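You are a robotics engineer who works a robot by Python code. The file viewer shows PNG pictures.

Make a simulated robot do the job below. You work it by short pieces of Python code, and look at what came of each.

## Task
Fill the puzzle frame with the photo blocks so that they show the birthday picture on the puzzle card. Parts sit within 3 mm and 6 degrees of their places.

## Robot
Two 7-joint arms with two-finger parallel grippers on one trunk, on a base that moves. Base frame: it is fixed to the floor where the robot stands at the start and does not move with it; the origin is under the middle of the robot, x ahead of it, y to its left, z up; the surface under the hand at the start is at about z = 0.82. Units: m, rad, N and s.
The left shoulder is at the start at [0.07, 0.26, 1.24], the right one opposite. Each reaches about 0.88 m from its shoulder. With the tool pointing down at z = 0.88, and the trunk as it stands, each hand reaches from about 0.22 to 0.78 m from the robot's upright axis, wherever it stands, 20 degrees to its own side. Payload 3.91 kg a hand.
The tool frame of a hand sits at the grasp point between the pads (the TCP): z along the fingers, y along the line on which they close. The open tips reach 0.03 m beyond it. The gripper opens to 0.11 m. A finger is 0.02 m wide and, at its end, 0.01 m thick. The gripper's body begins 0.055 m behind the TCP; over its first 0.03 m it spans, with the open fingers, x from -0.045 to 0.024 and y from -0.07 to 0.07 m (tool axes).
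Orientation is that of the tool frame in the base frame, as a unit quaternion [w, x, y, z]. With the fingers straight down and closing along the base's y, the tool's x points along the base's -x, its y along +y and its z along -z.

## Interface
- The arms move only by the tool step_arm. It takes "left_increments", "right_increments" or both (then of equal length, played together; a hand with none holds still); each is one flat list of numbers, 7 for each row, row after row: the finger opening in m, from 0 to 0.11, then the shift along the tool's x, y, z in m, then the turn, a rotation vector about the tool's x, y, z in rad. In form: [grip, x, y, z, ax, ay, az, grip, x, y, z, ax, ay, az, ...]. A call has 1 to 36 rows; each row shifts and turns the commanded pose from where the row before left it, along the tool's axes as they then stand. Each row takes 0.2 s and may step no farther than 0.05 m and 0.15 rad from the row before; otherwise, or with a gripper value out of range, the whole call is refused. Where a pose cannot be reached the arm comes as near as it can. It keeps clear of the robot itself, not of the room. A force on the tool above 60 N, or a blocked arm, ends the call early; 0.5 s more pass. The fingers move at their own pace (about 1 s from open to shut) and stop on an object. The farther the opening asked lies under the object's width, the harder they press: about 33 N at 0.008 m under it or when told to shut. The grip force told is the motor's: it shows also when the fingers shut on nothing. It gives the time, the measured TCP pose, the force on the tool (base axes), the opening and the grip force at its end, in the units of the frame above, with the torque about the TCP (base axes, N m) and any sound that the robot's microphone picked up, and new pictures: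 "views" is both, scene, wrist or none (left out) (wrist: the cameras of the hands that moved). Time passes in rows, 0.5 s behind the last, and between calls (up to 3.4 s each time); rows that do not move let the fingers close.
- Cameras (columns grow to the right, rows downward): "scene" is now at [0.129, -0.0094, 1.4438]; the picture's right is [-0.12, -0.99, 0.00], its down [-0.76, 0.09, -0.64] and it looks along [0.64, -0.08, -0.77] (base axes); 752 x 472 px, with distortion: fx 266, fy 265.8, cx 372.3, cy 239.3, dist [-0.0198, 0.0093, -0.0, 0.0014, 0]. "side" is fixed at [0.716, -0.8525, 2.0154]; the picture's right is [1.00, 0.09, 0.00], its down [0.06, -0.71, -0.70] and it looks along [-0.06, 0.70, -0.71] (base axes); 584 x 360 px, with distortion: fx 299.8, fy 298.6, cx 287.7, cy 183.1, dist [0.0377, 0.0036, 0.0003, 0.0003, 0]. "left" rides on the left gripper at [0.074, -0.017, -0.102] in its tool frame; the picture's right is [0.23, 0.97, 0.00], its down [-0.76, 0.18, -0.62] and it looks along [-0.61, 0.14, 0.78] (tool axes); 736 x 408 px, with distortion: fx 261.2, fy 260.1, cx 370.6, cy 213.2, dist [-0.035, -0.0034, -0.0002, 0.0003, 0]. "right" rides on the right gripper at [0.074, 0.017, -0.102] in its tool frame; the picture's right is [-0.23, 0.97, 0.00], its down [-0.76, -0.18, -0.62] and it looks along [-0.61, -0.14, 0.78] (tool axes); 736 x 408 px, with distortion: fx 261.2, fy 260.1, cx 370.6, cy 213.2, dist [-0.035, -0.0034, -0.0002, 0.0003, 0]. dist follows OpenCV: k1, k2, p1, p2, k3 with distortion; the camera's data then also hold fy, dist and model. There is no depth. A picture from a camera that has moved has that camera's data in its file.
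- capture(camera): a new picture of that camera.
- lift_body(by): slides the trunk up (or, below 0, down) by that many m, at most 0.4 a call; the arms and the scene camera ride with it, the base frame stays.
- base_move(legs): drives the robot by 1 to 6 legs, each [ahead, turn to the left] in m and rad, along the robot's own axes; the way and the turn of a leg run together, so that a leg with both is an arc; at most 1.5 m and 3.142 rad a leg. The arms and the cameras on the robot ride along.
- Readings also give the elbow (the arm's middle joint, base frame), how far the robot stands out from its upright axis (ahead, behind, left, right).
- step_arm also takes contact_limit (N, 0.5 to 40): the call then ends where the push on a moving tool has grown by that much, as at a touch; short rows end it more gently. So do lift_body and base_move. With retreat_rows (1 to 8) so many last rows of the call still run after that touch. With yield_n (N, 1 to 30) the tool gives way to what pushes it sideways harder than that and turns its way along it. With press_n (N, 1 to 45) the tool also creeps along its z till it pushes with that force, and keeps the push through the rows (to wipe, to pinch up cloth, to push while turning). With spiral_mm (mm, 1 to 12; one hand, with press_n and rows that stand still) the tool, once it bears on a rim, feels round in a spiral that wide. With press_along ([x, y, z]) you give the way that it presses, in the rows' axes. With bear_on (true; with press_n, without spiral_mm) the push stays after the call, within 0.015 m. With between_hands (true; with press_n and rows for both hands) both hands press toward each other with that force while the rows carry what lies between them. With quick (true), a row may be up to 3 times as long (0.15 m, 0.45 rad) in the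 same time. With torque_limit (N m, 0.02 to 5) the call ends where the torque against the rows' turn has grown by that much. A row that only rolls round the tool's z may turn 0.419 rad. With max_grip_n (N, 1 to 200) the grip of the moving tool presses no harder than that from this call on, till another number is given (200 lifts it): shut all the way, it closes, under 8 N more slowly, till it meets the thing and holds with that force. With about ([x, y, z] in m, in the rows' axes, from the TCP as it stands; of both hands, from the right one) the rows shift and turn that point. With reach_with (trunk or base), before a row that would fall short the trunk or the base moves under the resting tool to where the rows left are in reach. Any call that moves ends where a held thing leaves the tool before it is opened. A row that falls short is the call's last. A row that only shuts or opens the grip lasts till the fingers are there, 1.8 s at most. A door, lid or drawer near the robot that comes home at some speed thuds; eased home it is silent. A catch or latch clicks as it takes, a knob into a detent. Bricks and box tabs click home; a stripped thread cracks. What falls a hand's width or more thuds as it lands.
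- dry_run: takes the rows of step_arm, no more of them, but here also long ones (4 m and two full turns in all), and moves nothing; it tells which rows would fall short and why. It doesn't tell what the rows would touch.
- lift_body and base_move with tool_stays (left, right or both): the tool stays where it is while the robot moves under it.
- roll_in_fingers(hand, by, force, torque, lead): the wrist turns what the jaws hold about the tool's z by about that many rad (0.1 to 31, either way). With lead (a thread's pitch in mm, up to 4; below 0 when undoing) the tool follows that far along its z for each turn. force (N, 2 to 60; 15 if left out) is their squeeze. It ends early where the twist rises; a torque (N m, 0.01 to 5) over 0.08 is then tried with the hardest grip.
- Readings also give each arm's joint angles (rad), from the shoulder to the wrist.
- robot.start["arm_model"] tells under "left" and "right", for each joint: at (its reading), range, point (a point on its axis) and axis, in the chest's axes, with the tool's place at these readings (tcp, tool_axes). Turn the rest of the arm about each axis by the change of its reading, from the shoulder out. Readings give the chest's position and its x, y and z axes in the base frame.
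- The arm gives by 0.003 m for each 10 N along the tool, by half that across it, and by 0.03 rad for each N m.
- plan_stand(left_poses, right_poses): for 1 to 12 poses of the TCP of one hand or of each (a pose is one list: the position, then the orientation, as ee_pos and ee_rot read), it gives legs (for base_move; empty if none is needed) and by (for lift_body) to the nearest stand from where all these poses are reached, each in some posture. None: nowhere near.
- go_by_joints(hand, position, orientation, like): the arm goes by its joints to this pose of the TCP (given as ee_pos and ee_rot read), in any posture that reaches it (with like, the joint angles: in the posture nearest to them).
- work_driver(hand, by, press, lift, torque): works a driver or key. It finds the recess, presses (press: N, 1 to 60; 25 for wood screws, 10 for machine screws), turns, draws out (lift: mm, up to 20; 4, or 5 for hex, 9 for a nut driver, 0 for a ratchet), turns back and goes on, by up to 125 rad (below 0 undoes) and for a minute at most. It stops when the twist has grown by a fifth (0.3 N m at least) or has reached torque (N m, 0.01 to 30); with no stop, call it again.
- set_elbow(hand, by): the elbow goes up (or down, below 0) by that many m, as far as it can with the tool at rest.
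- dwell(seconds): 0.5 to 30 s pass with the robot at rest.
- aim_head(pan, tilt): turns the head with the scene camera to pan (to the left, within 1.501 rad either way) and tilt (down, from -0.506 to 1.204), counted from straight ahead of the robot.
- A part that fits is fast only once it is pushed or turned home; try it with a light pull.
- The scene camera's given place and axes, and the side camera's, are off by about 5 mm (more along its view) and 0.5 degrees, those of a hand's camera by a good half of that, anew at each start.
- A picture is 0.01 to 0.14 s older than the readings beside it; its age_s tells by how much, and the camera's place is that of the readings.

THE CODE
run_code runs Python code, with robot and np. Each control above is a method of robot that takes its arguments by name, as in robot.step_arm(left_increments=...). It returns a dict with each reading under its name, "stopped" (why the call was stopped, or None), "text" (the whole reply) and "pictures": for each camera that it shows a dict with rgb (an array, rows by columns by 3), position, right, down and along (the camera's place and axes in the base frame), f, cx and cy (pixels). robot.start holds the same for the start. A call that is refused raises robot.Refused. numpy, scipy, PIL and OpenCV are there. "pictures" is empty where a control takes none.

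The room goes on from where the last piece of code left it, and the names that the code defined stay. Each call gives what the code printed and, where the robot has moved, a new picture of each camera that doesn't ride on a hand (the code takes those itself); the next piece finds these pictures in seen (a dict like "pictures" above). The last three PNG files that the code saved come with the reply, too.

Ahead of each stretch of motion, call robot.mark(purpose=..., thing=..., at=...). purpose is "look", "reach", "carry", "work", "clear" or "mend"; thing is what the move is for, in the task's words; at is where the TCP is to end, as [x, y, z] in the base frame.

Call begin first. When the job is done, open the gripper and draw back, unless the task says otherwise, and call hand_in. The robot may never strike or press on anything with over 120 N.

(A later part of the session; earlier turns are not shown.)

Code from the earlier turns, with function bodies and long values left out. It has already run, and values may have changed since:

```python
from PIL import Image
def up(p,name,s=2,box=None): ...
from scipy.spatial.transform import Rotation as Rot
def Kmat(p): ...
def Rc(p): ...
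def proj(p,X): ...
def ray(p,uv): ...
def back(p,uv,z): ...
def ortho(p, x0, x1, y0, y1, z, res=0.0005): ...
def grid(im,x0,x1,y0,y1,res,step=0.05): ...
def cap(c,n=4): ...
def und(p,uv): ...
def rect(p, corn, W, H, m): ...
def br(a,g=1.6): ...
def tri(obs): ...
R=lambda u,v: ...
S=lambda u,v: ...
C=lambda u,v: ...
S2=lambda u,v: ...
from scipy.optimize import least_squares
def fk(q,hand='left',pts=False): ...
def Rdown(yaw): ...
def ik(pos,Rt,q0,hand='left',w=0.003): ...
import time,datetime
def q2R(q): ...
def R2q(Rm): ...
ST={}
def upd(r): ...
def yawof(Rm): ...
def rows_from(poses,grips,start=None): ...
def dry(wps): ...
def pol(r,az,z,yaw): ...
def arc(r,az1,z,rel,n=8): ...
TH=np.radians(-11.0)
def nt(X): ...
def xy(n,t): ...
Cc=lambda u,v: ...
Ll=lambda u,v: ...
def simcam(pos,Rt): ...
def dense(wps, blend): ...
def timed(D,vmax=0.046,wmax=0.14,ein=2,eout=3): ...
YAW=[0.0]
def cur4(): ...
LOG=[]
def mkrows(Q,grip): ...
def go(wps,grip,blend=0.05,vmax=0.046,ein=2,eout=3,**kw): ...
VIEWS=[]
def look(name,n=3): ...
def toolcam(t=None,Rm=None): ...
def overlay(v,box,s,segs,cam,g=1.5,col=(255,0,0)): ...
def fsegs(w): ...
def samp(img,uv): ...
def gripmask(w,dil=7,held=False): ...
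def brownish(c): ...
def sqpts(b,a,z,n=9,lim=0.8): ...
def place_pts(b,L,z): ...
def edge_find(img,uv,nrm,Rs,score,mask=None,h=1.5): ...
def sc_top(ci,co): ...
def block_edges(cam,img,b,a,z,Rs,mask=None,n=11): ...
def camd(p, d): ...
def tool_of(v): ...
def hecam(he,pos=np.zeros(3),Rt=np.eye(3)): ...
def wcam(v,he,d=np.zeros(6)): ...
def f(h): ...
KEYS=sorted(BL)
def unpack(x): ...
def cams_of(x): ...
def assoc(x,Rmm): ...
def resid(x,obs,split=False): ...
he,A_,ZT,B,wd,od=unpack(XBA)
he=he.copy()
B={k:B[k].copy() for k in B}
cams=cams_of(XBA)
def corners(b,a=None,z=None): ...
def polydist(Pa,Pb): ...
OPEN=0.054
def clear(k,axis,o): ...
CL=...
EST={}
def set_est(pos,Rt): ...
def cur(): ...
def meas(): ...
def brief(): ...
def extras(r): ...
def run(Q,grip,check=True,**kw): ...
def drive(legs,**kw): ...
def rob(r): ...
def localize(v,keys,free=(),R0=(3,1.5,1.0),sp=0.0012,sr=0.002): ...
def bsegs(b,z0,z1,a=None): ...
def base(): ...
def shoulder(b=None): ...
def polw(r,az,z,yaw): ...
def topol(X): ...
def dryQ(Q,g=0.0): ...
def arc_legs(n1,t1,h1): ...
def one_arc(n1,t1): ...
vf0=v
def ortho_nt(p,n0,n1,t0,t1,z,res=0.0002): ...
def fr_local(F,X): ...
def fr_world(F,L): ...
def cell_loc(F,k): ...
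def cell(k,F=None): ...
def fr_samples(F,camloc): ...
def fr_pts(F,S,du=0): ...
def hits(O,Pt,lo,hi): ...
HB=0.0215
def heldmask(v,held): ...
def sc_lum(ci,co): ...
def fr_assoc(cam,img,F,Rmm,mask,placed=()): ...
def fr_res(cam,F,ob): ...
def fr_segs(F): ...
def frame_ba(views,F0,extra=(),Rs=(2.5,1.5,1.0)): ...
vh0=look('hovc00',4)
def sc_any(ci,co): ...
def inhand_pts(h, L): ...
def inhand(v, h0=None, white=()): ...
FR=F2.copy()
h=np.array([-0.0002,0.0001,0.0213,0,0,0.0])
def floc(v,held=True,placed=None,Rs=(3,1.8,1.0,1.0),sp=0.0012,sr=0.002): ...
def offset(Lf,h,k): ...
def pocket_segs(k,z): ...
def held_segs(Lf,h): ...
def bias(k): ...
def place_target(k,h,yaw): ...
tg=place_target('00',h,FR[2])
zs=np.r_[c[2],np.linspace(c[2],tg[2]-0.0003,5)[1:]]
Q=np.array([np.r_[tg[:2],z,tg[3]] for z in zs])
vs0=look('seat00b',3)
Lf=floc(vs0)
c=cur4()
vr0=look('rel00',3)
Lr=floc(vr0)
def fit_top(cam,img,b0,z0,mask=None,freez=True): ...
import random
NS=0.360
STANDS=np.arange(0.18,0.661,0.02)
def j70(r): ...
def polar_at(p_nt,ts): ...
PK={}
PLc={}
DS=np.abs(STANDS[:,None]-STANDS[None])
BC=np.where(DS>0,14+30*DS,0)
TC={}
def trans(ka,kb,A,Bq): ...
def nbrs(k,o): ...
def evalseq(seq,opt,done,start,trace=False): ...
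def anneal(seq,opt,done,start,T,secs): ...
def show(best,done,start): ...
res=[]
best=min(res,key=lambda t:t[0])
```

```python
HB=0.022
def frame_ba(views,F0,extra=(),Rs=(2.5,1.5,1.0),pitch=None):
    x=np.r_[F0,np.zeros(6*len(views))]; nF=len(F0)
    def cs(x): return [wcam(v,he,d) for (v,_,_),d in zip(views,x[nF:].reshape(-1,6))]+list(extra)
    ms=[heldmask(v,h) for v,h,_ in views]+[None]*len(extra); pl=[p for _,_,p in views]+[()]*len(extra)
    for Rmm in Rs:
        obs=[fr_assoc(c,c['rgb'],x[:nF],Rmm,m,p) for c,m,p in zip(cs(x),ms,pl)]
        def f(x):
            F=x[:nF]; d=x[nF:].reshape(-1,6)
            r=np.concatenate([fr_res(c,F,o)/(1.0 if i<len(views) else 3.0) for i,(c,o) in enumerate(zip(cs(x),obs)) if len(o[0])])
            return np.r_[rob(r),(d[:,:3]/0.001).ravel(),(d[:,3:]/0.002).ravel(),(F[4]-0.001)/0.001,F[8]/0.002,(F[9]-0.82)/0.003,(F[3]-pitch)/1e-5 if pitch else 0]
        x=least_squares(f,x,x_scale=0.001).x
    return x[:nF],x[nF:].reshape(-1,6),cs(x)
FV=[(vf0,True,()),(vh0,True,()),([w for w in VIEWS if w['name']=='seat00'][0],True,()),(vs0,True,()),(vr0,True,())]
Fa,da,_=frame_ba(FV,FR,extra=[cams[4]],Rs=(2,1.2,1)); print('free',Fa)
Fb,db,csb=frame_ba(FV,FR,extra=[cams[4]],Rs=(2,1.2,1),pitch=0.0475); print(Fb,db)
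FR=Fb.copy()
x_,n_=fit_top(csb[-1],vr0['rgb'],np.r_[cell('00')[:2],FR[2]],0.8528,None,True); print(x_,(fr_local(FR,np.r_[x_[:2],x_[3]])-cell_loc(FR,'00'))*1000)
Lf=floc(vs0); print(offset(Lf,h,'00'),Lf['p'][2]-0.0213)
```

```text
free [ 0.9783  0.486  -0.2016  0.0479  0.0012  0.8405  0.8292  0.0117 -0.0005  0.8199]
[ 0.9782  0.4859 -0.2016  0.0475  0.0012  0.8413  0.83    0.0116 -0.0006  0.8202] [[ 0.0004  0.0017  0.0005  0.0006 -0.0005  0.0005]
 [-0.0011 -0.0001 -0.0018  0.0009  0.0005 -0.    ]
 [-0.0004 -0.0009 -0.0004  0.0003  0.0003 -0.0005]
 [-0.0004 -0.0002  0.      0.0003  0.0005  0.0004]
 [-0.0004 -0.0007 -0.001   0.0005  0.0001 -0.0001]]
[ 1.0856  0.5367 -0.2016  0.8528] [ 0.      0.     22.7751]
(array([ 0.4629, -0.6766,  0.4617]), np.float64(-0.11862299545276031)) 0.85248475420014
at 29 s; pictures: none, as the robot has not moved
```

```python
ZS=0.8525; ZTR=0.925
def skew(v): return np.array([[0,-v[2],v[1]],[v[2],0,-v[0]],[-v[1],v[0],0]])
COV=np.diag([0.0007]*3+[0.003]*3)**2
def ekf_move(p_new):
    global COV
    Fm=np.eye(6); Fm[:3,3:]=-skew(p_new-EST['p']); COV=Fm@COV@Fm.T+np.diag([0.0002]*3+[0.0002]*3)**2
def ekf_meas(p,Rm,sp=0.0009,sr=0.004):
    global COV
    z=np.r_[p-EST['p'],Rot.from_matrix(Rm@EST['R'].T).as_rotvec()]
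    K=COV@np.linalg.inv(COV+np.diag([sp]*3+[sr]*3)**2); e=K@z; COV=(np.eye(6)-K)@COV
    set_est(EST['p']+e[:3],Rot.from_rotvec(e[3:]).as_matrix()@EST['R']); return z
def heading():
    a=ST['chest axes'][0]; return np.arctan2(a[1],a[0])
def base(): return np.r_[0.5*(np.array(ST['robot x, y, heading'][:2])+np.array(ST['chest position'][:2])),heading()]
def run(Q,grip,check=True,**kw):
    global COV
    Q=np.asarray(Q); rows=mkrows(Q,grip); assert len(Q)<=36,len(Q)
    if check:
        t=robot.dry_run(left_increments=rows)['text']
        if 'every row is in reach' not in t: raise RuntimeError(t)
    r=upd(robot.step_arm(left_increments=rows,**kw)); LOG.append(r['text'])
    if r['stopped'] is None: ekf_move(Q[-1][:3]); set_est(Q[-1][:3],Rdown(Q[-1][3])); YAW[0]=Q[-1][3]
    else:
        D=dense([cur4()]+list(Q),1e-5); D=np.vstack([np.linspace(D[i],D[i+1],8) for i in range(len(D)-1)])
        q=D[np.argmin(np.linalg.norm(D[:,:3]-meas()[0],axis=1))]; ekf_move(q[:3]); set_est(q[:3],Rdown(q[3])); YAW[0]=q[3]; COV[2,2]+=0.0015**2
    extras(r); brief(); return r
def brief():
    p,Rm=meas()
    print('t=%.1f'%ST['time'],'z %.4f'%p[2],'dev',((p-EST['p'])*1000).round(1),'F',ST['left_contact_force'],'grip',ST['left_grip_width'],ST['left_grip_force'],'q',np.round(ST['left_joint angles'],2),'elb nt',nt(np.array(ST['left_elbow'])).round(2),'%.2f'%ST['left_elbow'][2],'chz %.3f'%ST['chest position'][2],'STOPPED' if ST['stopped'] else '')
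def drive(legs,**kw):
    global COV
    b0=base(); r=upd(robot.base_move(legs=legs,**kw)); LOG.append(r['text']); b=base()
    dh=(b[2]-b0[2]+np.pi)%(2*np.pi)-np.pi; YAW[0]+=dh; Rz=Rot.from_euler('z',dh).as_matrix()
    set_est(Rz@(EST['p']-np.r_[b0[:2],0])+np.r_[b[:2],0],Rz@EST['R']); COV+=np.diag([0.003,0.003,0.0007,0.0007,0.0007,0.002])**2
    ekf_meas(*meas(),sp=0.0013)
    extras(r); print('base n,t',nt(b[:2]),'heading rel n %.2f'%np.degrees(b[2]-TH),'shoulder',nt(shoulder()),r['stopped']); return r
def leg_to(ts):
    # one leg that brings the shoulder to ts and keeps the base near n=0.10, side-on
    b=base(); d=nt(shoulder())[1]-ts; h=b[2]-TH+np.pi/2; n0=nt(b[:2])[0]
    best=min(np.linspace(-0.03,0.03,61),key=lambda a:((n0+d*(h+a/2)-0.101)/0.005)**2+((h+a)/0.012)**2+(a/0.03)**2)
    best=0.0 if abs(best)<0.005 else float(best)
    return [float(d+0.26*best),best]
def after(leg):
    b=base(); d,a=leg; return np.r_[b[:2]+d*np.array([np.cos(b[2]+a/2),np.sin(b[2]+a/2)]),b[2]+a]
def pre_drive(q,leg):
    # the pose that becomes q once the leg is driven
    b=base(); b1=after(leg); dh=b[2]-b1[2]; c,s=np.cos(dh),np.sin(dh); d=q[:2]-b1[:2]
    return np.array([b[0]+c*d[0]-s*d[1],b[1]+s*d[0]+c*d[1],q[2],q[3]+dh])
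def swing(q0,q1,ztr=ZTR,bow=None,up=0.027):
    s_=shoulder(); a0=q0[:2]-s_; a1=q1[:2]-s_; r0,r1=np.linalg.norm(a0),np.linalg.norm(a1); z0=np.arctan2(a0[1],a0[0]); z1=np.arctan2(a1[1],a1[0]); z1=z0+(z1-z0+np.pi)%(2*np.pi)-np.pi
    u=np.linspace(0,1,200)[:,None]; line=a0+(a1-a0)*u; rr=r0+(r1-r0)*u; ar=np.c_[rr*np.cos(z0+(z1-z0)*u),rr*np.sin(z0+(z1-z0)*u)]
    for w in ([bow] if bow is not None else np.linspace(0,1,11)):
        XY=line*(1-w)+ar*w
        if np.linalg.norm(XY,axis=1).min()>=min(r0,r1,0.49)-0.01: break
    XY=XY+s_; Lp=np.r_[0,np.cumsum(np.linalg.norm(np.diff(XY,axis=0),axis=1))]; Ltot=Lp[-1]
    Le=max(Ltot,abs(q1[3]-q0[3])*0.33); S=Lp/Ltot*Le
    ell=lambda x:np.sqrt(1-(1-np.clip(x,0,1))**2)
    za=min(q0[2]+up,ztr); zb=min(q1[2]+0.006,ztr)
    Z=np.minimum(za+(ztr-za)*ell(S/0.06),zb+(ztr-zb)*ell((Le-S)/0.05)) if Le>0.12 else za+(zb-za)*u[:,0]
    Z[0]=za; Z[-1]=zb
    return np.vstack([q0,np.c_[XY,Z,q0[3]+(q1[3]-q0[3])*Lp/Ltot],q1])
def plan_swing(q1,g,up):
    for ztr,bow in((ZTR,None),(ZTR,1),(0.915,1),(0.91,1)):
        q=q1.copy(); q[2]=min(q[2],ztr); Q=timed(swing(cur4(),q,ztr,bow,up),vmax=0.047,wmax=0.145,ein=2,eout=3); t=dryQ(Q,g)
        if 'every row is in reach' in t: return Q
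        print('  no:',ztr,bow,t[:170])
    raise RuntimeError('no swing')
def run_long(Q,G):
    G=np.full(len(Q),G) if np.isscalar(G) else G
    if len(Q)<=36: return run(Q,G)
    m=len(Q)//2; r=run(Q[:m],G[:m])
    return r if r['stopped'] else run(Q[m:],G[m:])
def pick_yaw(k,o,b):
    s_=shoulder(b); d=B[k][:2]-s_; az=TH+(np.arctan2(d[1],d[0])-TH+np.pi)%(2*np.pi)-np.pi; r_=np.linalg.norm(d)
    j=(j70(r_)+B[k][2]-o*np.pi/2-az+np.pi)%(2*np.pi)-np.pi; return j-j70(r_)+az,j,r_
def nm(k): return 'photo block (row %d, column %d)'%(int(k[0])+1,int(k[1])+1)
LEFT=[k for k in KEYS if k!='00']; PLACED=['00']
x_,n_=fit_top(floc(vr0)['cam'],vr0['rgb'],np.r_[cell('00')[:2],FR[2]],ZS,None,False); PB={'00':x_[:3]}; print(x_,fr_local(FR,np.r_[x_[:2],0])-cell_loc(FR,'00'))
Lr=floc(vr0); print(ekf_meas(Lr['p'],Lr['R']), np.degrees(YAW[0]), nt(shoulder()),np.degrees(base()[2]-TH))
leg=leg_to(0.28); y,j,r_=pick_yaw('13',0,after(leg)); print(leg,np.degrees(y),j,r_)
q1=pre_drive(np.r_[B['13'][:2],0.912,y],leg); Q=plan_swing(q1,0.054,0.016); print(len(Q)); print(np.c_[nt(Q[:,:2]),Q[:,2],np.degrees(Q[:,3]-TH)].round(3))
```

```text
[ 1.0858  0.536  -0.1987  0.8525] [ 0.0003 -0.0007 -0.83  ]
[ 0.0003 -0.0006  0.0004 -0.0053  0.0036  0.0075] -11.569603980631241 [0.36   0.6332] -89.2413023816632
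[0.35006321949507935, -0.011999999999999997] -93.90991043366897 1.9426761145814915 0.6050071806834312
20
[[  0.963   0.734   0.889  -0.414]
 [  0.957   0.72    0.913  -2.099]
 [  0.938   0.681   0.925  -6.788]
 [  0.918   0.64    0.925 -11.705]
 [  0.898   0.6     0.925 -16.622]
 [  0.877   0.559   0.925 -21.539]
 [  0.856   0.519   0.925 -26.456]
 [  0.835   0.479   0.925 -31.373]
 [  0.814   0.439   0.925 -36.29 ]
 [  0.792   0.4     0.925 -41.207]
 [  0.77    0.36    0.925 -46.125]
 [  0.747   0.321   0.925 -51.042]
 [  0.724   0.282   0.925 -55.959]
 [  0.701   0.243   0.925 -60.876]
 [  0.677   0.204   0.925 -65.793]
 [  0.653   0.166   0.925 -70.71 ]
 [  0.629   0.127   0.925 -75.627]
 [  0.611   0.099   0.924 -79.312]
 [  0.599   0.08    0.921 -81.739]
 [  0.596   0.076   0.912 -82.222]]
at 29 s; pictures: scene, side
```

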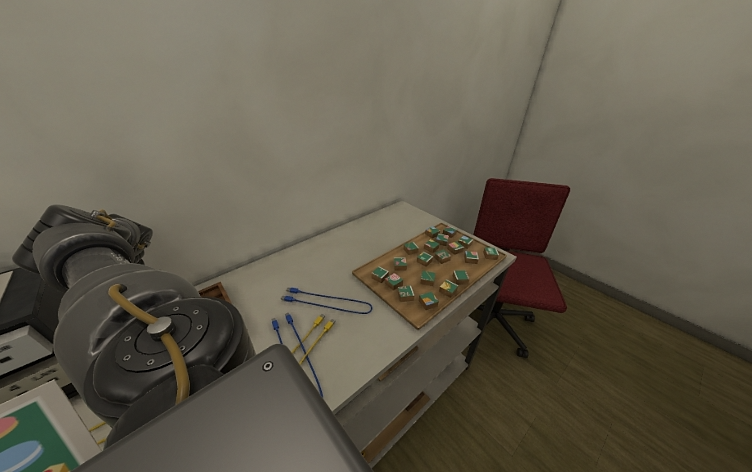

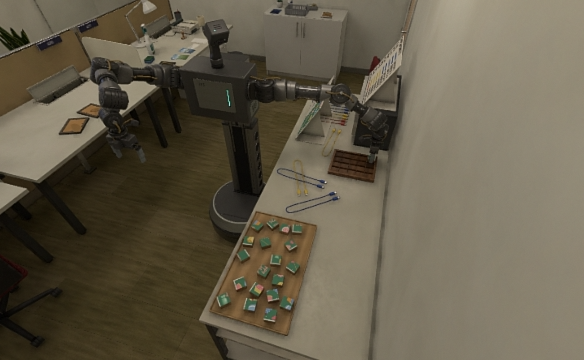

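```python
for rep in range(4):
    b0=min(res,key=lambda t:t[0]); res.append(anneal(list(b0[1]),dict(b0[2]),['00'],(0.64,('00',0)),[5,8,6,4][rep],22)); print(res[-1][0])
best=min(res,key=lambda t:t[0]); st=show(best,['00'],(0.64,('00',0)))
```

```text
1035.4200594177282
1035.4200594177282
1033.618677572546
1033.618677572546
cost 1033.618677572546
42 opt 1 pick ts 0.30 r 0.60 yaw -47 | place ts 0.38 r 0.49 az 32  cl 20.0
03 opt 0 pick ts 0.38 r 0.61 yaw -140 | place ts 0.48 r 0.61 az 10  cl 16.5
43 opt 1 pick ts 0.48 r 0.61 yaw -82 | place ts 0.48 r 0.43 az 15  cl 19.0
23 opt 1 pick ts 0.48 r 0.50 yaw -82 | place ts 0.48 r 0.52 az 12  cl 10.9
33 opt 2 pick ts 0.48 r 0.55 yaw -131 | place ts 0.48 r 0.47 az 14  cl 20.0
21 opt 2 pick ts 0.48 r 0.45 yaw -182 | place ts 0.48 r 0.55 az 22  cl 18.7
41 opt 1 pick ts 0.48 r 0.58 yaw -218 | place ts 0.48 r 0.46 az 27  cl 20.0
22 opt 1 pick ts 0.30 r 0.54 yaw -84 | place ts 0.30 r 0.61 az 34  cl 12.7
02 opt 1 pick ts 0.30 r 0.60 yaw -151 | place ts 0.52 r 0.61 az 11  cl 12.4
12 opt 2 pick ts 0.24 r 0.60 yaw -185 | place ts 0.42 r 0.60 az 22  cl 13.5
31 opt 2 pick ts 0.42 r 0.60 yaw -192 | place ts 0.42 r 0.53 az 30  cl 20.0
40 opt 3 pick ts 0.42 r 0.43 yaw -168 | place ts 0.42 r 0.52 az 37  cl 20.0
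20 opt 1 pick ts 0.42 r 0.61 yaw -290 | place ts 0.42 r 0.60 az 32  cl 20.0
13 opt 0 pick ts 0.28 r 0.61 yaw -83 | place ts 0.34 r 0.61 az 24 drop cl 20.0
10 opt 2 pick ts 0.34 r 0.60 yaw -103 | place ts 0.48 r 0.61 az 25  cl 20.0
01 opt 1 pick ts 0.22 r 0.61 yaw -175 | place ts 0.58 r 0.61 az 10  cl 20.0
11 opt 3 pick ts 0.58 r 0.51 yaw -109 | place ts 0.58 r 0.57 az 11 drop cl 20.0
32 opt 2 pick ts 0.58 r 0.61 yaw -236 | place ts 0.58 r 0.46 az 7 drop cl 20.0
30 opt 3 pick ts 0.58 r 0.50 yaw -123 | place ts 0.58 r 0.49 az 19 drop cl 20.0
at 29 s; pictures: none, as the robot has not moved
```

```python
PLAN=[('13',0,0.28,0.38),('03',0,0.38,0.48),('33',1,0.48,0.48),('23',2,0.48,0.48),('21',2,0.48,0.48),('43',2,0.48,0.48),('41',1,0.48,0.48),('22',1,0.30,0.30),('02',1,0.30,0.52),('12',1,0.24,0.42),('31',2,0.42,0.42),('40',3,0.42,0.42),('20',1,0.42,0.42),('42',1,0.30,0.34),('10',2,0.34,0.48),('01',1,0.22,0.58),('11',3,0.58,0.58),('32',2,0.58,0.58),('30',3,0.58,0.58)]
JOB={}
def need_leg(ts): return leg_to(ts) if abs(nt(shoulder())[1]-ts)>0.02 else None
def isdrop(k,o): return any(q in PLACED for q in nbrs(k,o))
def reach(k,o,ts,release=None):
    leg=need_leg(ts); y,j,r_=pick_yaw(k,o,after(leg) if leg else base())
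    q1=np.r_[B[k][:2],0.908 if leg else 0.897,y]; JOB.clear(); JOB.update(k=k,o=o,yaw=y)
    if leg: q1=pre_drive(q1,leg)
    Q=plan_swing(q1,OPEN,0.02)
    robot.mark(purpose='reach',thing=nm(k),at=[float(B[k][0]),float(B[k][1]),float(ZT+0.022)])
    r=run_long(Q,OPEN); assert not r['stopped'],r['stopped']
    if leg: r=drive([leg]); assert not r['stopped']
    v=look('hov'+k); L=localize(v,LEFT,[k],R0=(3,1.5,1.0)); z=ekf_meas(L['p'],L['R'])
    print('reach',k,'cam corr',(L['d'][:3]*1000).round(1),'block moved',(L['d'][6:8]*1000).round(1),'%.1f deg'%np.degrees(L['d'][8]),'n',L['n'],len(L['ob'].get(k,[[]])[0]),'med %.2f'%L['med'],'innov',(z*1000).round(1))
    B[k]=L['B'][k].copy(); JOB['hov']=(v,L); return v,L
def show_pick(v,L,name='a.png'):
    segs=[]
    for q in LEFT:
        X=corners(L['B'][q]); segs+=[(X[i],X[(i+1)%4]) for i in range(4)]
    Image.fromarray(overlay(v,(120,0,620,250),2,segs,L['cam'],1.4)).save(name)
v,L=reach('13',0,0.28); show_pick(v,L)
```

```text
t=33.8 z 0.9068 dev [ 0.6  2.3 -1.2] F [0.5, 0.0, 0.5] grip 0.0541 0.0 q [ 1.58  0.61 -2.1   0.78 -1.2   0.36  1.93] elb nt [0.56 0.31] 1.24 chz 1.246 
base n,t [0.1027 0.3498] heading rel n -89.80 shoulder [0.363 0.281] None
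reach 13 cam corr [ 0.6  2.  -1. ] block moved [-0.   0.1] -0.3 deg n 208 54 med 0.18 innov [ 1.1 -1.2 -1.1 -3.8 -1.4  0.6]
at 37 s; pictures: scene, side, a.png
```

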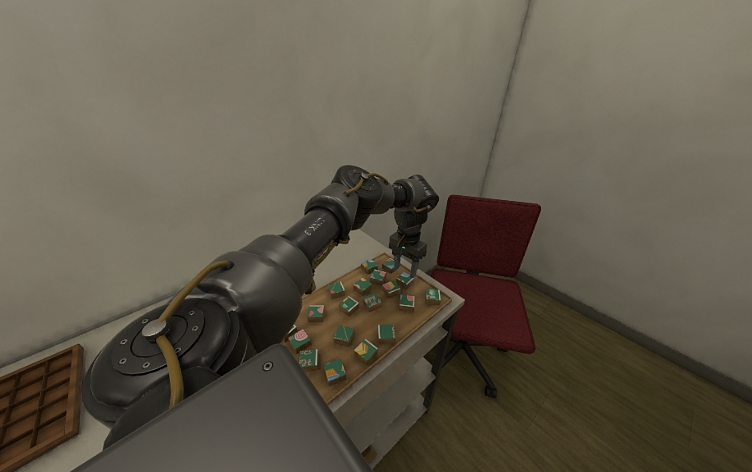

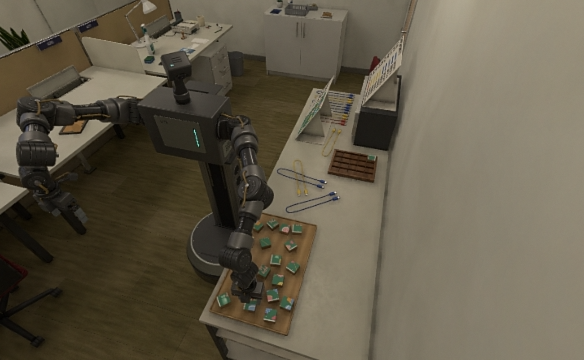

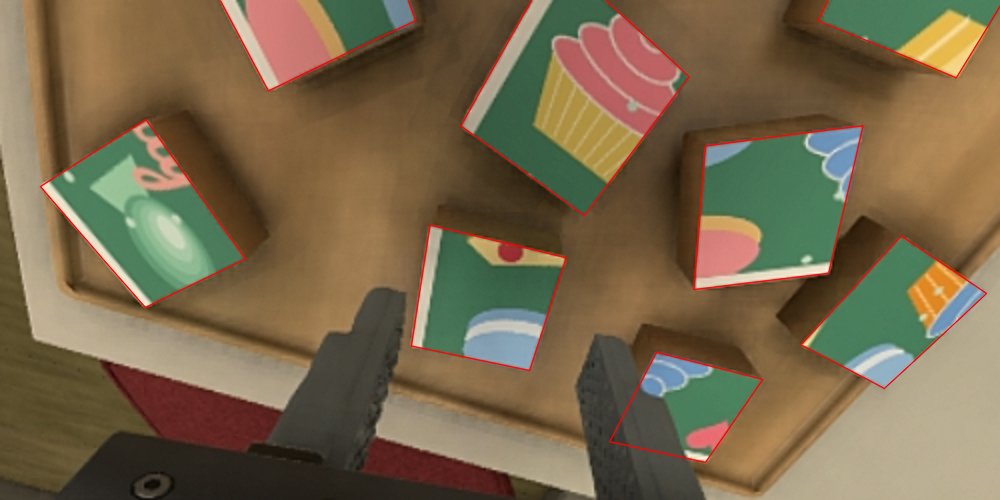

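```python
def whites(k,o):
    W=[]; names=['-x','+y','+x','-y']     # picture up, left, down, right when o=0
    for i,cond in enumerate([k[0]=='0',k[1]=='0',k[0]=='4',k[1]=='3']):
        if cond: W.append(names[(i+o)%4])
    return tuple(W)
def inhand(v,h0,white=(),sz=0.0004):
    h=np.array(h0,float); hp=np.array([h[0],0.0001,h[2],0,0,0]); tc=hecam(he); a=A_/2
    Ls=[];Ts=[];Ns=[];Ws=[]
    def add(pts,t,n,w):
        for p_ in pts: Ls.append(p_);Ts.append(t);Ns.append(n);Ws.append(w)
    s=np.linspace(-0.85,0.85,17)*a
    add([(a,y,0) for y in s],(0,1,0),(1,0,0),0)
    if '-x' not in white: add([(-a,y,0) for y in s*0.9],(0,1,0),(-1,0,0),1)
    sx=np.linspace(0.55,0.9,7)*a
    add([(x_,a,0) for x_ in sx],(1,0,0),(0,1,0),2); add([(x_,-a,0) for x_ in sx],(1,0,0),(0,-1,0),3)
    add([(a,y,HB) for y in s[::2]],(0,1,0),(1,0,0),4)
    Ls,Ts,Ns,Ws=map(np.array,(Ls,Ts,Ns,Ws))
    for Rs in(2.2,1.5):
        uv=proj(tc,inhand_pts(h,Ls)); t=proj(tc,inhand_pts(h,Ls+1e-4*Ts))-uv; t/=np.linalg.norm(t,axis=1,keepdims=True); nr=np.c_[t[:,1],-t[:,0]]
        nr*=np.sign(((proj(tc,inhand_pts(h,Ls+1e-4*Ns))-uv)*nr).sum(1))[:,None]
        e,ok,q=edge_find(v['rgb'],uv,nr,Rs,sc_any); ok&=q>12
        def f(h,raw=False):
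            r=((proj(tc,inhand_pts(h,Ls))-e)*nr).sum(1)
            if raw: return r
            return np.r_[rob((r/np.where(Ws==4,1.2,0.6))[ok]),(h-hp)/[0.002,0.0004,sz,0.002,0.003,0.008]]
        h=least_squares(f,h,x_scale=0.001).x
    r=f(h,True)
    return h,[round(float(np.median(r[ok&(Ws==w)])),2) if (ok&(Ws==w)).any() else None for w in range(5)]
def grasp():
    k,o=JOB['k'],JOB['o']; v,L=JOB['hov']; g=0.0063 if isdrop(k,o) else 0.008
    y=B[k][2]-o*np.pi/2; y+=2*np.pi*round((JOB['yaw']-y)/(2*np.pi))
    tg=np.r_[np.r_[B[k][:2],ZT+0.03-g]-0.5*(L['p']-EST['p']),y]; c=cur4()
    robot.mark(purpose='reach',thing=nm(k),at=tg[:3].tolist())
    mid=tg.copy(); mid[2]=ZT+0.03+0.5*(c[2]-ZT-0.03)*0.7
    Q=timed(dense([c,mid,tg],0.008),vmax=0.024,ein=1,eout=2)
    Q=np.vstack([Q,Q[-1],Q[-1]]); G=np.full(len(Q),OPEN); G[-1]=0.0
    r=run(Q,G); assert not r['stopped']; assert 0.040<ST['left_grip_width']<0.046,ST['left_grip_width']
    v=look('grip'+k); L2=localize(v,LEFT,[k],R0=(2.5,1.5,1.0)); z=L2['p']-EST['p']
    t=L2['R'].T@(np.r_[L2['B'][k][:2],ZT]-L2['p']); nother=L2['n']-len(L2['ob'].get(k,[[]])[0])
    h,res_=inhand(v,np.r_[t,0,0,0],whites(k,o),0.0003 if nother>30 else 0.0007)
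    ekf_meas(L2['p'],L2['R'])
    print('grasp',k,'exec err',(z*1000).round(1),'in tool',(t*1000).round(1),'->',(h*1000).round(1),res_,'others',nother)
    JOB['h']=h; JOB['grip']=(v,L2); LEFT.remove(k)
def pb_edges(cam,img,k,b,Rs,mask): return block_edges(cam,img,b,A_,ZS,Rs,mask,n=7)
def floc(v,held=True,Rs=(3,1.8,1.0,1.0),sp=0.0012,sr=0.002,x0=None,skip=()):
    x=np.zeros(6) if x0 is None else np.array(x0); m=heldmask(v,held); offs={}
    for Rmm in Rs:
        cam=wcam(v,he,x[:6]); ob=fr_assoc(cam,v['rgb'],FR,Rmm,m,PLACED); w=np.where(np.isin(ob[1],['in','out']),0.5,0.9); pb={}
        for k in PLACED:
            if k in skip or k not in PB: continue
            c=np.r_[PB[k][:2],ZS]; u=proj(cam,c)
            if not(-60<u[0]<796 and -60<u[1]<300): continue
            o_=pb_edges(cam,v['rgb'],k,PB[k],float(np.clip(Rmm*np.linalg.norm(proj(cam,c+[0,0.001,0])-u),1.5,4)),m)
            if len(o_[0])>3: pb[k]=o_
        ks=list(pb)
        def f(x,raw=False):
            cam=wcam(v,he,x[:6]); r1=fr_res(cam,FR,ob) if len(ob[0]) else np.zeros(0)
            r2=np.concatenate([((proj(cam,place_pts(PB[k]+x[6+3*i:9+3*i],pb[k][0]*A_,ZS))-pb[k][1])*pb[k][2]).sum(1) for i,k in enumerate(ks)]+[np.zeros(0)])
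            if raw: return r1,r2
            return np.r_[rob(r1/w),rob(r2/0.7),x[:3]/sp,x[3:6]/sr,(x[6:].reshape(-1,3)/[0.0003,0.0003,0.006]).ravel()]
        s=least_squares(f,np.r_[x[:6],np.zeros(3*len(ks))],x_scale=0.001); x=s.x
    r1,r2=f(x,True); pos,Rt=tool_of(v); cov=np.linalg.inv(s.jac.T@s.jac); md=lambda r:round(float(np.median(np.abs(r))),2) if len(r) else None
    return dict(p=pos+x[:3],R=Rot.from_rotvec(x[3:6]).as_matrix()@Rt,d=x[:6],cam=wcam(v,he,x[:6]),ob=ob,n=[int((ob[0][:,0]==a).sum()) for a in(0,1)]+[len(r2)],med=(md(r1),md(r2)),sd=np.sqrt(np.diag(cov))[:3],pboff={k:x[6+3*i:9+3*i] for i,k in enumerate(ks)})
def bias(k): return 0.00045*np.array([-1*(k[0]=='0')+1*(k[0]=='4'),-1*(k[1]=='0')+1*(k[1]=='3'),0])
def place_target(k,h,o):
    yaw=FR[2]-o*np.pi/2+h[5]; c=fr_world(FR,cell_loc(FR,k)+bias(k)); c[2]=ZS-HB
    return np.r_[c-Rdown(yaw)@inhand_pts(h,np.array([[0,0,HB]]))[0],yaw]
def near8(k): return any(max(abs(int(q[0])-int(k[0])),abs(int(q[1])-int(k[1])))==1 for q in PLACED)
def check(tag,hfit=True):
    k,o=JOB['k'],JOB['o']; v=look(tag+k); L=floc(v); z=L['p']-EST['p']
    if hfit:
        h,res_=inhand(v,JOB['h'],whites(k,o),0.0002); dh=(h-JOB['h'])*1000
        if np.abs(dh[:3]).max()>0.35: print('   in-hand change',dh.round(1),res_)
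        JOB['h']=0.5*(h+JOB['h'])
    off,dy=offset(L,JOB['h'],k); off[2]-=(ZS-HB-FR[6])*1000
    print(tag,k,'bottom off',off.round(2),'yaw %.2f'%dy,'| act-cmd',(z*1000).round(1),'cam corr',(L['d'][:3]*1000).round(1),'n',L['n'],L['med'],'sd',(L['sd']*1000).round(2))
    JOB['last']=(v,L,off,dy); return v,L
def carry(ts):
    k,o=JOB['k'],JOB['o']; leg=need_leg(ts); tg=place_target(k,JOB['h'],o)
    q1=tg+[0,0,0.036 if leg else(0.027 if near8(k) else 0.018),0]
    if leg: q1=pre_drive(q1,leg)
    Q=plan_swing(q1,0.0,0.03)
    robot.mark(purpose='carry',thing=nm(k),at=tg[:3].tolist())
    r=run_long(Q,0.0); assert not r['stopped'],r['stopped']
    if leg: r=drive([leg]); assert not r['stopped']
    v,L=check('hover'); ekf_meas(L['p'],L['R'])
def show_place(name='b.png'):
    v,L=JOB['last'][:2]; segs=list(fr_segs(FR))
    segs=[(a+(b-a)*i/4,a+(b-a)*(i+1)/4) for a,b in segs for i in range(4)]
    for q in PLACED:
        X=corners(PB[q],A_,ZS); segs+=[(X[i],X[(i+1)%4]) for i in range(4)]
    im=overlay(v,(120,0,620,250),3,segs,L['cam'],1.8,(0,255,255)); im2=overlay(v,(120,0,620,250),3,held_segs(L,JOB['h']),L['cam'],1.8,(255,0,0))
    im0=overlay(v,(120,0,620,250),3,[],L['cam'],1.8); ch=(im2!=im0).any(-1,keepdims=True)
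    Image.fromarray(np.where(ch,im2,im)).save(name)
grasp(); carry(0.38); show_place()
```

```text
t=38.7 z 0.8707 dev [-2.2  0.3  0.7] F [0.2, -0.4, 0.2] grip 0.043 19.2 q [ 1.52  0.56 -2.1   0.69 -1.15  0.39  1.91] elb nt [ 0.54 -0.05] 1.21 chz 1.241 
grasp 13 exec err [ 0.2 -0.   0.3] in tool [-0.3 -0.4 22.6] -> [-0.4 -0.  22.8  0.1  0.6 -3.2] [0.02, 0.08, 0.4, 0.08, None] others 150
t=43.6 z 0.9110 dev [-1.4  1.4 -0.3] F [0.6, -0.6, -0.3] grip 0.043 19.0 q [ 1.39  2.21 -2.07  1.   -1.05  0.44  2.  ] elb nt [0.68 0.49] 1.26 chz 1.239 
base n,t [0.0999 0.4479] heading rel n -89.83 shoulder [0.3602 0.379 ] None
hover 13 bottom off [-1.57 -1.51 36.35] yaw -0.20 | act-cmd [ 0.7 -1.1 -0.4] cam corr [ 0.7 -0.1 -0.8] n [72, 117, 21] (0.21, 0.36) sd [0.23 0.16 0.23]
at 45 s; pictures: scene, side, b.png
```

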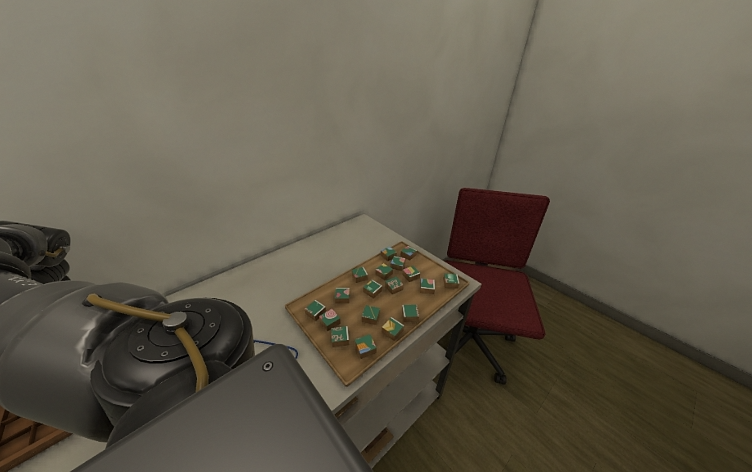

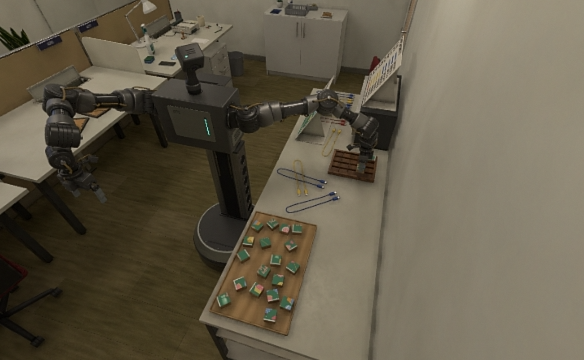

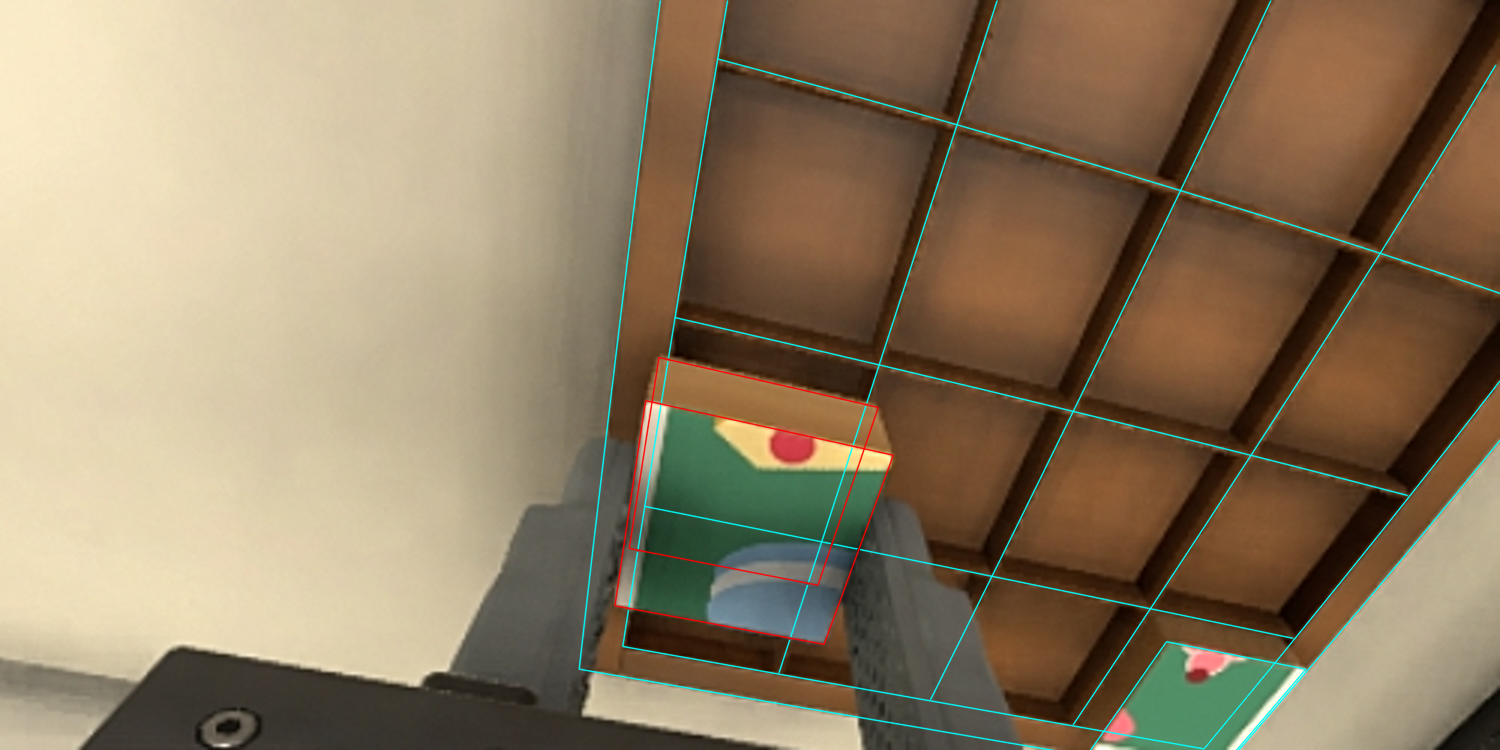

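```python
def fine_target(above,kap=1.0):
    k,o=JOB['k'],JOB['o']; v,L,off,dy=JOB['last']; h=JOB['h']; tg=place_target(k,h,o); lb=inhand_pts(h,np.array([[0,0,HB]]))[0]
    dev=(L['p']+L['R']@lb)-(EST['p']+EST['R']@lb)
    dyaw=(yawof(L['R'])-yawof(EST['R'])+np.pi)%(2*np.pi)-np.pi
    tg[:3]-=kap*dev*[1,1,0.6]; tg[2]+=above; tg[3]-=0.5*dyaw; return tg
def to_rim(above=0.0148):
    tg=fine_target(above); c=cur4(); mid=tg.copy(); mid[2]=max(c[2]-0.45*(c[2]-tg[2]),min(c[2]-0.002,tg[2]+0.011))
    Q=timed(dense([c,mid,tg],0.003),vmax=0.014,ein=1,eout=1)
    r=run(Q,0.0); assert not r['stopped']; check('rim')
def insert():
    k,o=JOB['k'],JOB['o']; drop=isdrop(k,o); g=0.03-JOB['h'][2]
    tg=fine_target(g+0.0004 if drop else -0.0004); c=cur4()
    n=3 if drop else 4
    Q=np.array([np.r_[tg[:2],z,tg[3]] for z in np.r_[c[2]-0.001,np.linspace(c[2]-0.001,tg[2],n)[1:]]])
    r=run(Q,0.0,contact_limit=8); check('in')
    off=JOB['last'][2]; JOB['ok']=off[2]<(g*1000+2.0 if drop else 2.0) and np.abs(off[:2]).max()<1.8; print('drop' if drop else 'seat','ok' if JOB['ok'] else 'NOT IN')
to_rim(); insert(); show_place()
```

```text
t=46.5 z 0.8900 dev [ 0.7  0.4 -0.2] F [0.6, -0.6, 0.1] grip 0.043 19.0 q [ 1.45  2.18 -2.15  0.95 -1.03  0.44  1.99] elb nt [0.68 0.58] 1.24 chz 1.239 
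rim 13 bottom off [ 0.01  0.57 14.6 ] yaw -0.20 | act-cmd [ 0.2 -0.3 -0.3] cam corr [-0.8  0.6 -0.1] n [67, 114, 13] (0.23, 0.38) sd [0.21 0.12 0.21]
t=47.9 z 0.8763 dev [1.5 1.3 1.3] F [2.7, -0.9, 0.0] grip 0.043 19.2 q [ 1.5   2.17 -2.2   0.92 -1.01  0.43  1.98] elb nt [0.68 0.57] 1.24 chz 1.239 
in 13 bottom off [0.24 0.71 0.1 ] yaw -0.15 | act-cmd [ 0.5 -0.   0.3] cam corr [ 0.4 -0.   1. ] n [53, 107, 11] (0.24, 0.2) sd [0.22 0.11 0.22]
seat ok
at 48 s; pictures: scene, side, b.png
```

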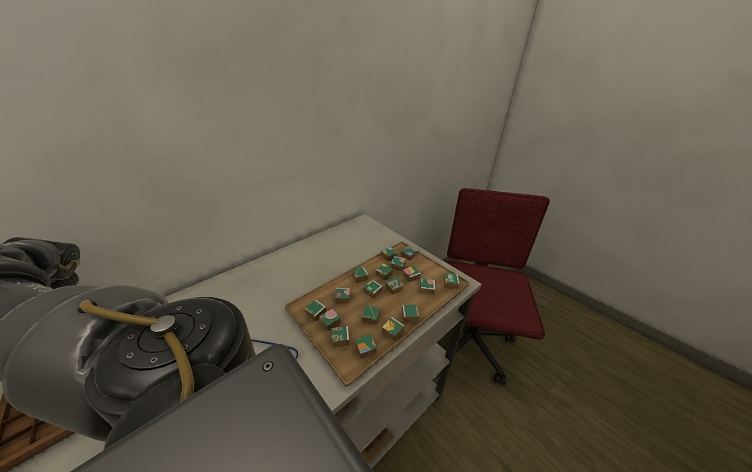

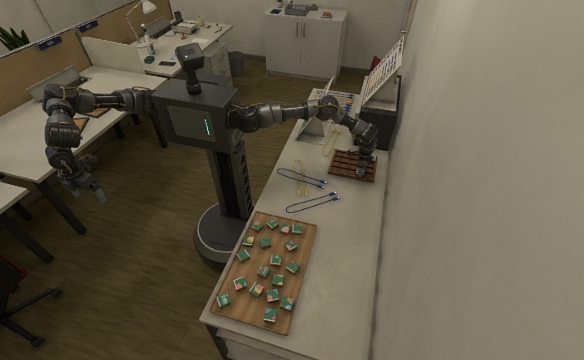

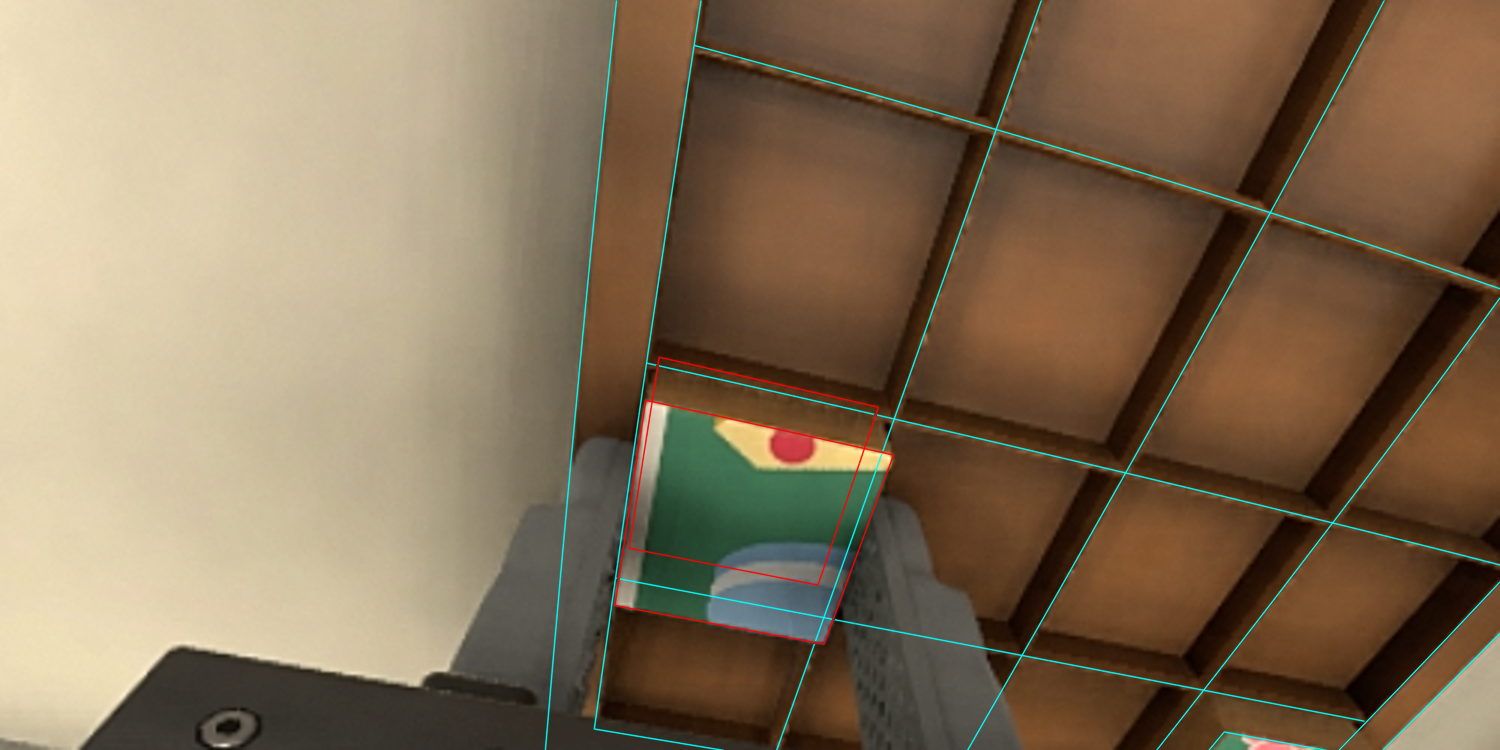

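```python
def book():
    k=JOB['k']; v,L,off,dy=JOB['last']; assert JOB['ok']
    top=L['p']+L['R']@JOB['h'][:3]; PB[k]=np.r_[top[:2],FR[2]+np.radians(dy)]; PLACED.append(k)
def reach(k,o,ts,release=True):
    prev=JOB.get('k'); leg=need_leg(ts); y,j,r_=pick_yaw(k,o,after(leg) if leg else base())
    q1=np.r_[B[k][:2],0.908 if leg else 0.897,y]
    if leg: q1=pre_drive(q1,leg)
    Q=plan_swing(q1,OPEN,0.02)
    if release:
        book(); c=cur4(); robot.mark(purpose='clear',thing=nm(prev),at=c[:3].tolist())
        r=upd(robot.step_arm(left_increments=[OPEN,0,0,0,0,0,0])); LOG.append(r['text']); extras(r); assert abs(ST['left_grip_width']-OPEN)<0.003
        v=look('rel'+prev,2); L=floc(v,skip=[prev]); x_,n_=fit_top(L['cam'],v['rgb'],PB[prev],ZS,gripmask(v['grip'],3),True)
        x0,_=fit_top(L['cam'],v['rgb'],PB[prev],ZS,gripmask(v['grip'],3),False); PB[prev]=0.5*(PB[prev]+x0[:3])
        print('released',prev,'off',((fr_local(FR,np.r_[x0[:2],0])-cell_loc(FR,prev))[:2]*1000).round(2),'yaw %.2f'%np.degrees(x0[2]-FR[2]),'top z-ZS %.1f'%((x_[3]-ZS)*1000),n_)
        assert abs(x_[3]-ZS)<0.0025
    JOB.clear(); JOB.update(k=k,o=o,yaw=y)
    robot.mark(purpose='reach',thing=nm(k),at=[float(B[k][0]),float(B[k][1]),float(ZT+0.022)])
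    r=run_long(Q,OPEN); assert not r['stopped'],r['stopped']
    if leg: r=drive([leg]); assert not r['stopped']
    v=look('hov'+k); L=localize(v,LEFT,[k],R0=(3,1.5,1.0)); z=ekf_meas(L['p'],L['R'])
    print('reach',k,'cam corr',(L['d'][:3]*1000).round(1),'block moved',(L['d'][6:8]*1000).round(1),'%.1f deg'%np.degrees(L['d'][8]),'n',L['n'],len(L['ob'].get(k,[[]])[0]),'med %.2f'%L['med'],'innov',(z*1000).round(1))
    B[k]=L['B'][k].copy(); JOB['hov']=(v,L); show_pick(v,L)
    assert L['med']<0.45 and len(L['ob'][k][0])>25 and np.abs(L['d'][6:8]).max()<0.003
def lower():
    k=JOB['k']; v,L,off,dy=JOB['last']; err=np.abs(off[:2]-bias(k)[:2]*1000).max()
    assert max(m for m in L['med'] if m is not None)<0.6 and L['sd'][:2].max()<0.0006,(L['med'],L['sd'])
    if off[2]>20.5 and (err>0.8 or off[2]>30): to_rim()
    insert(); show_place()
def cycle(i,release=True):
    k,o,a,b=PLAN[i]; reach(k,o,a,release); grasp(); carry(b); lower()
k,o,a,b=PLAN[1]; reach(k,o,a); grasp(); carry(b); show_place()
```

```text
released 13 off [0.06 0.65] yaw -0.23 top z-ZS -0.1 54
t=53.5 z 0.8994 dev [-2.2  4.2  2.4] F [-0.6, 0.2, -0.2] grip 0.0541 0.0 q [ 1.59  0.46 -2.13  0.76 -1.18  0.4   1.07] elb nt [0.51 0.03] 1.23 chz 1.239 
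reach 03 cam corr [ 2.8  0.5 -0.9] block moved [0.  0.3] -0.4 deg n 173 58 med 0.14 innov [ 0.2  2.4  1.  -4.8 -2.1 -5.2]
t=55.4 z 0.8698 dev [-1.3  1.7  0.3] F [-0.1, 0.3, 0.2] grip 0.0432 17.6 q [ 1.52  0.41 -2.16  0.65 -1.13  0.44  1.04] elb nt [0.49 0.02] 1.21 chz 1.239 
grasp 03 exec err [ 0.4  0.  -0.1] in tool [ 3.7 -0.2 21.7] -> [ 4.1 -0.1 21.8  0.1 -0.2 -1.6] [-0.0, None, 0.27, 0.1, 0.18] others 87
t=60.4 z 0.9117 dev [-1.8  0.7  1.4] F [-0.5, 0.2, -0.7] grip 0.0432 18.0 q [ 1.4   1.93 -2.1   0.75 -1.1   0.53  2.06] elb nt [0.73 0.49] 1.24 chz 1.239 
base n,t [0.101  0.5483] heading rel n -89.83 shoulder [0.3613 0.4794] None
hover 03 bottom off [-1.08 -0.23 35.73] yaw -0.39 | act-cmd [ 0.1 -0.2 -0.4] cam corr [-0.6 -0.  -0.2] n [43, 90, 48] (0.18, 0.14) sd [0.22 0.14 0.24]
at 62 s; pictures: scene, side, a.png, b.png
```

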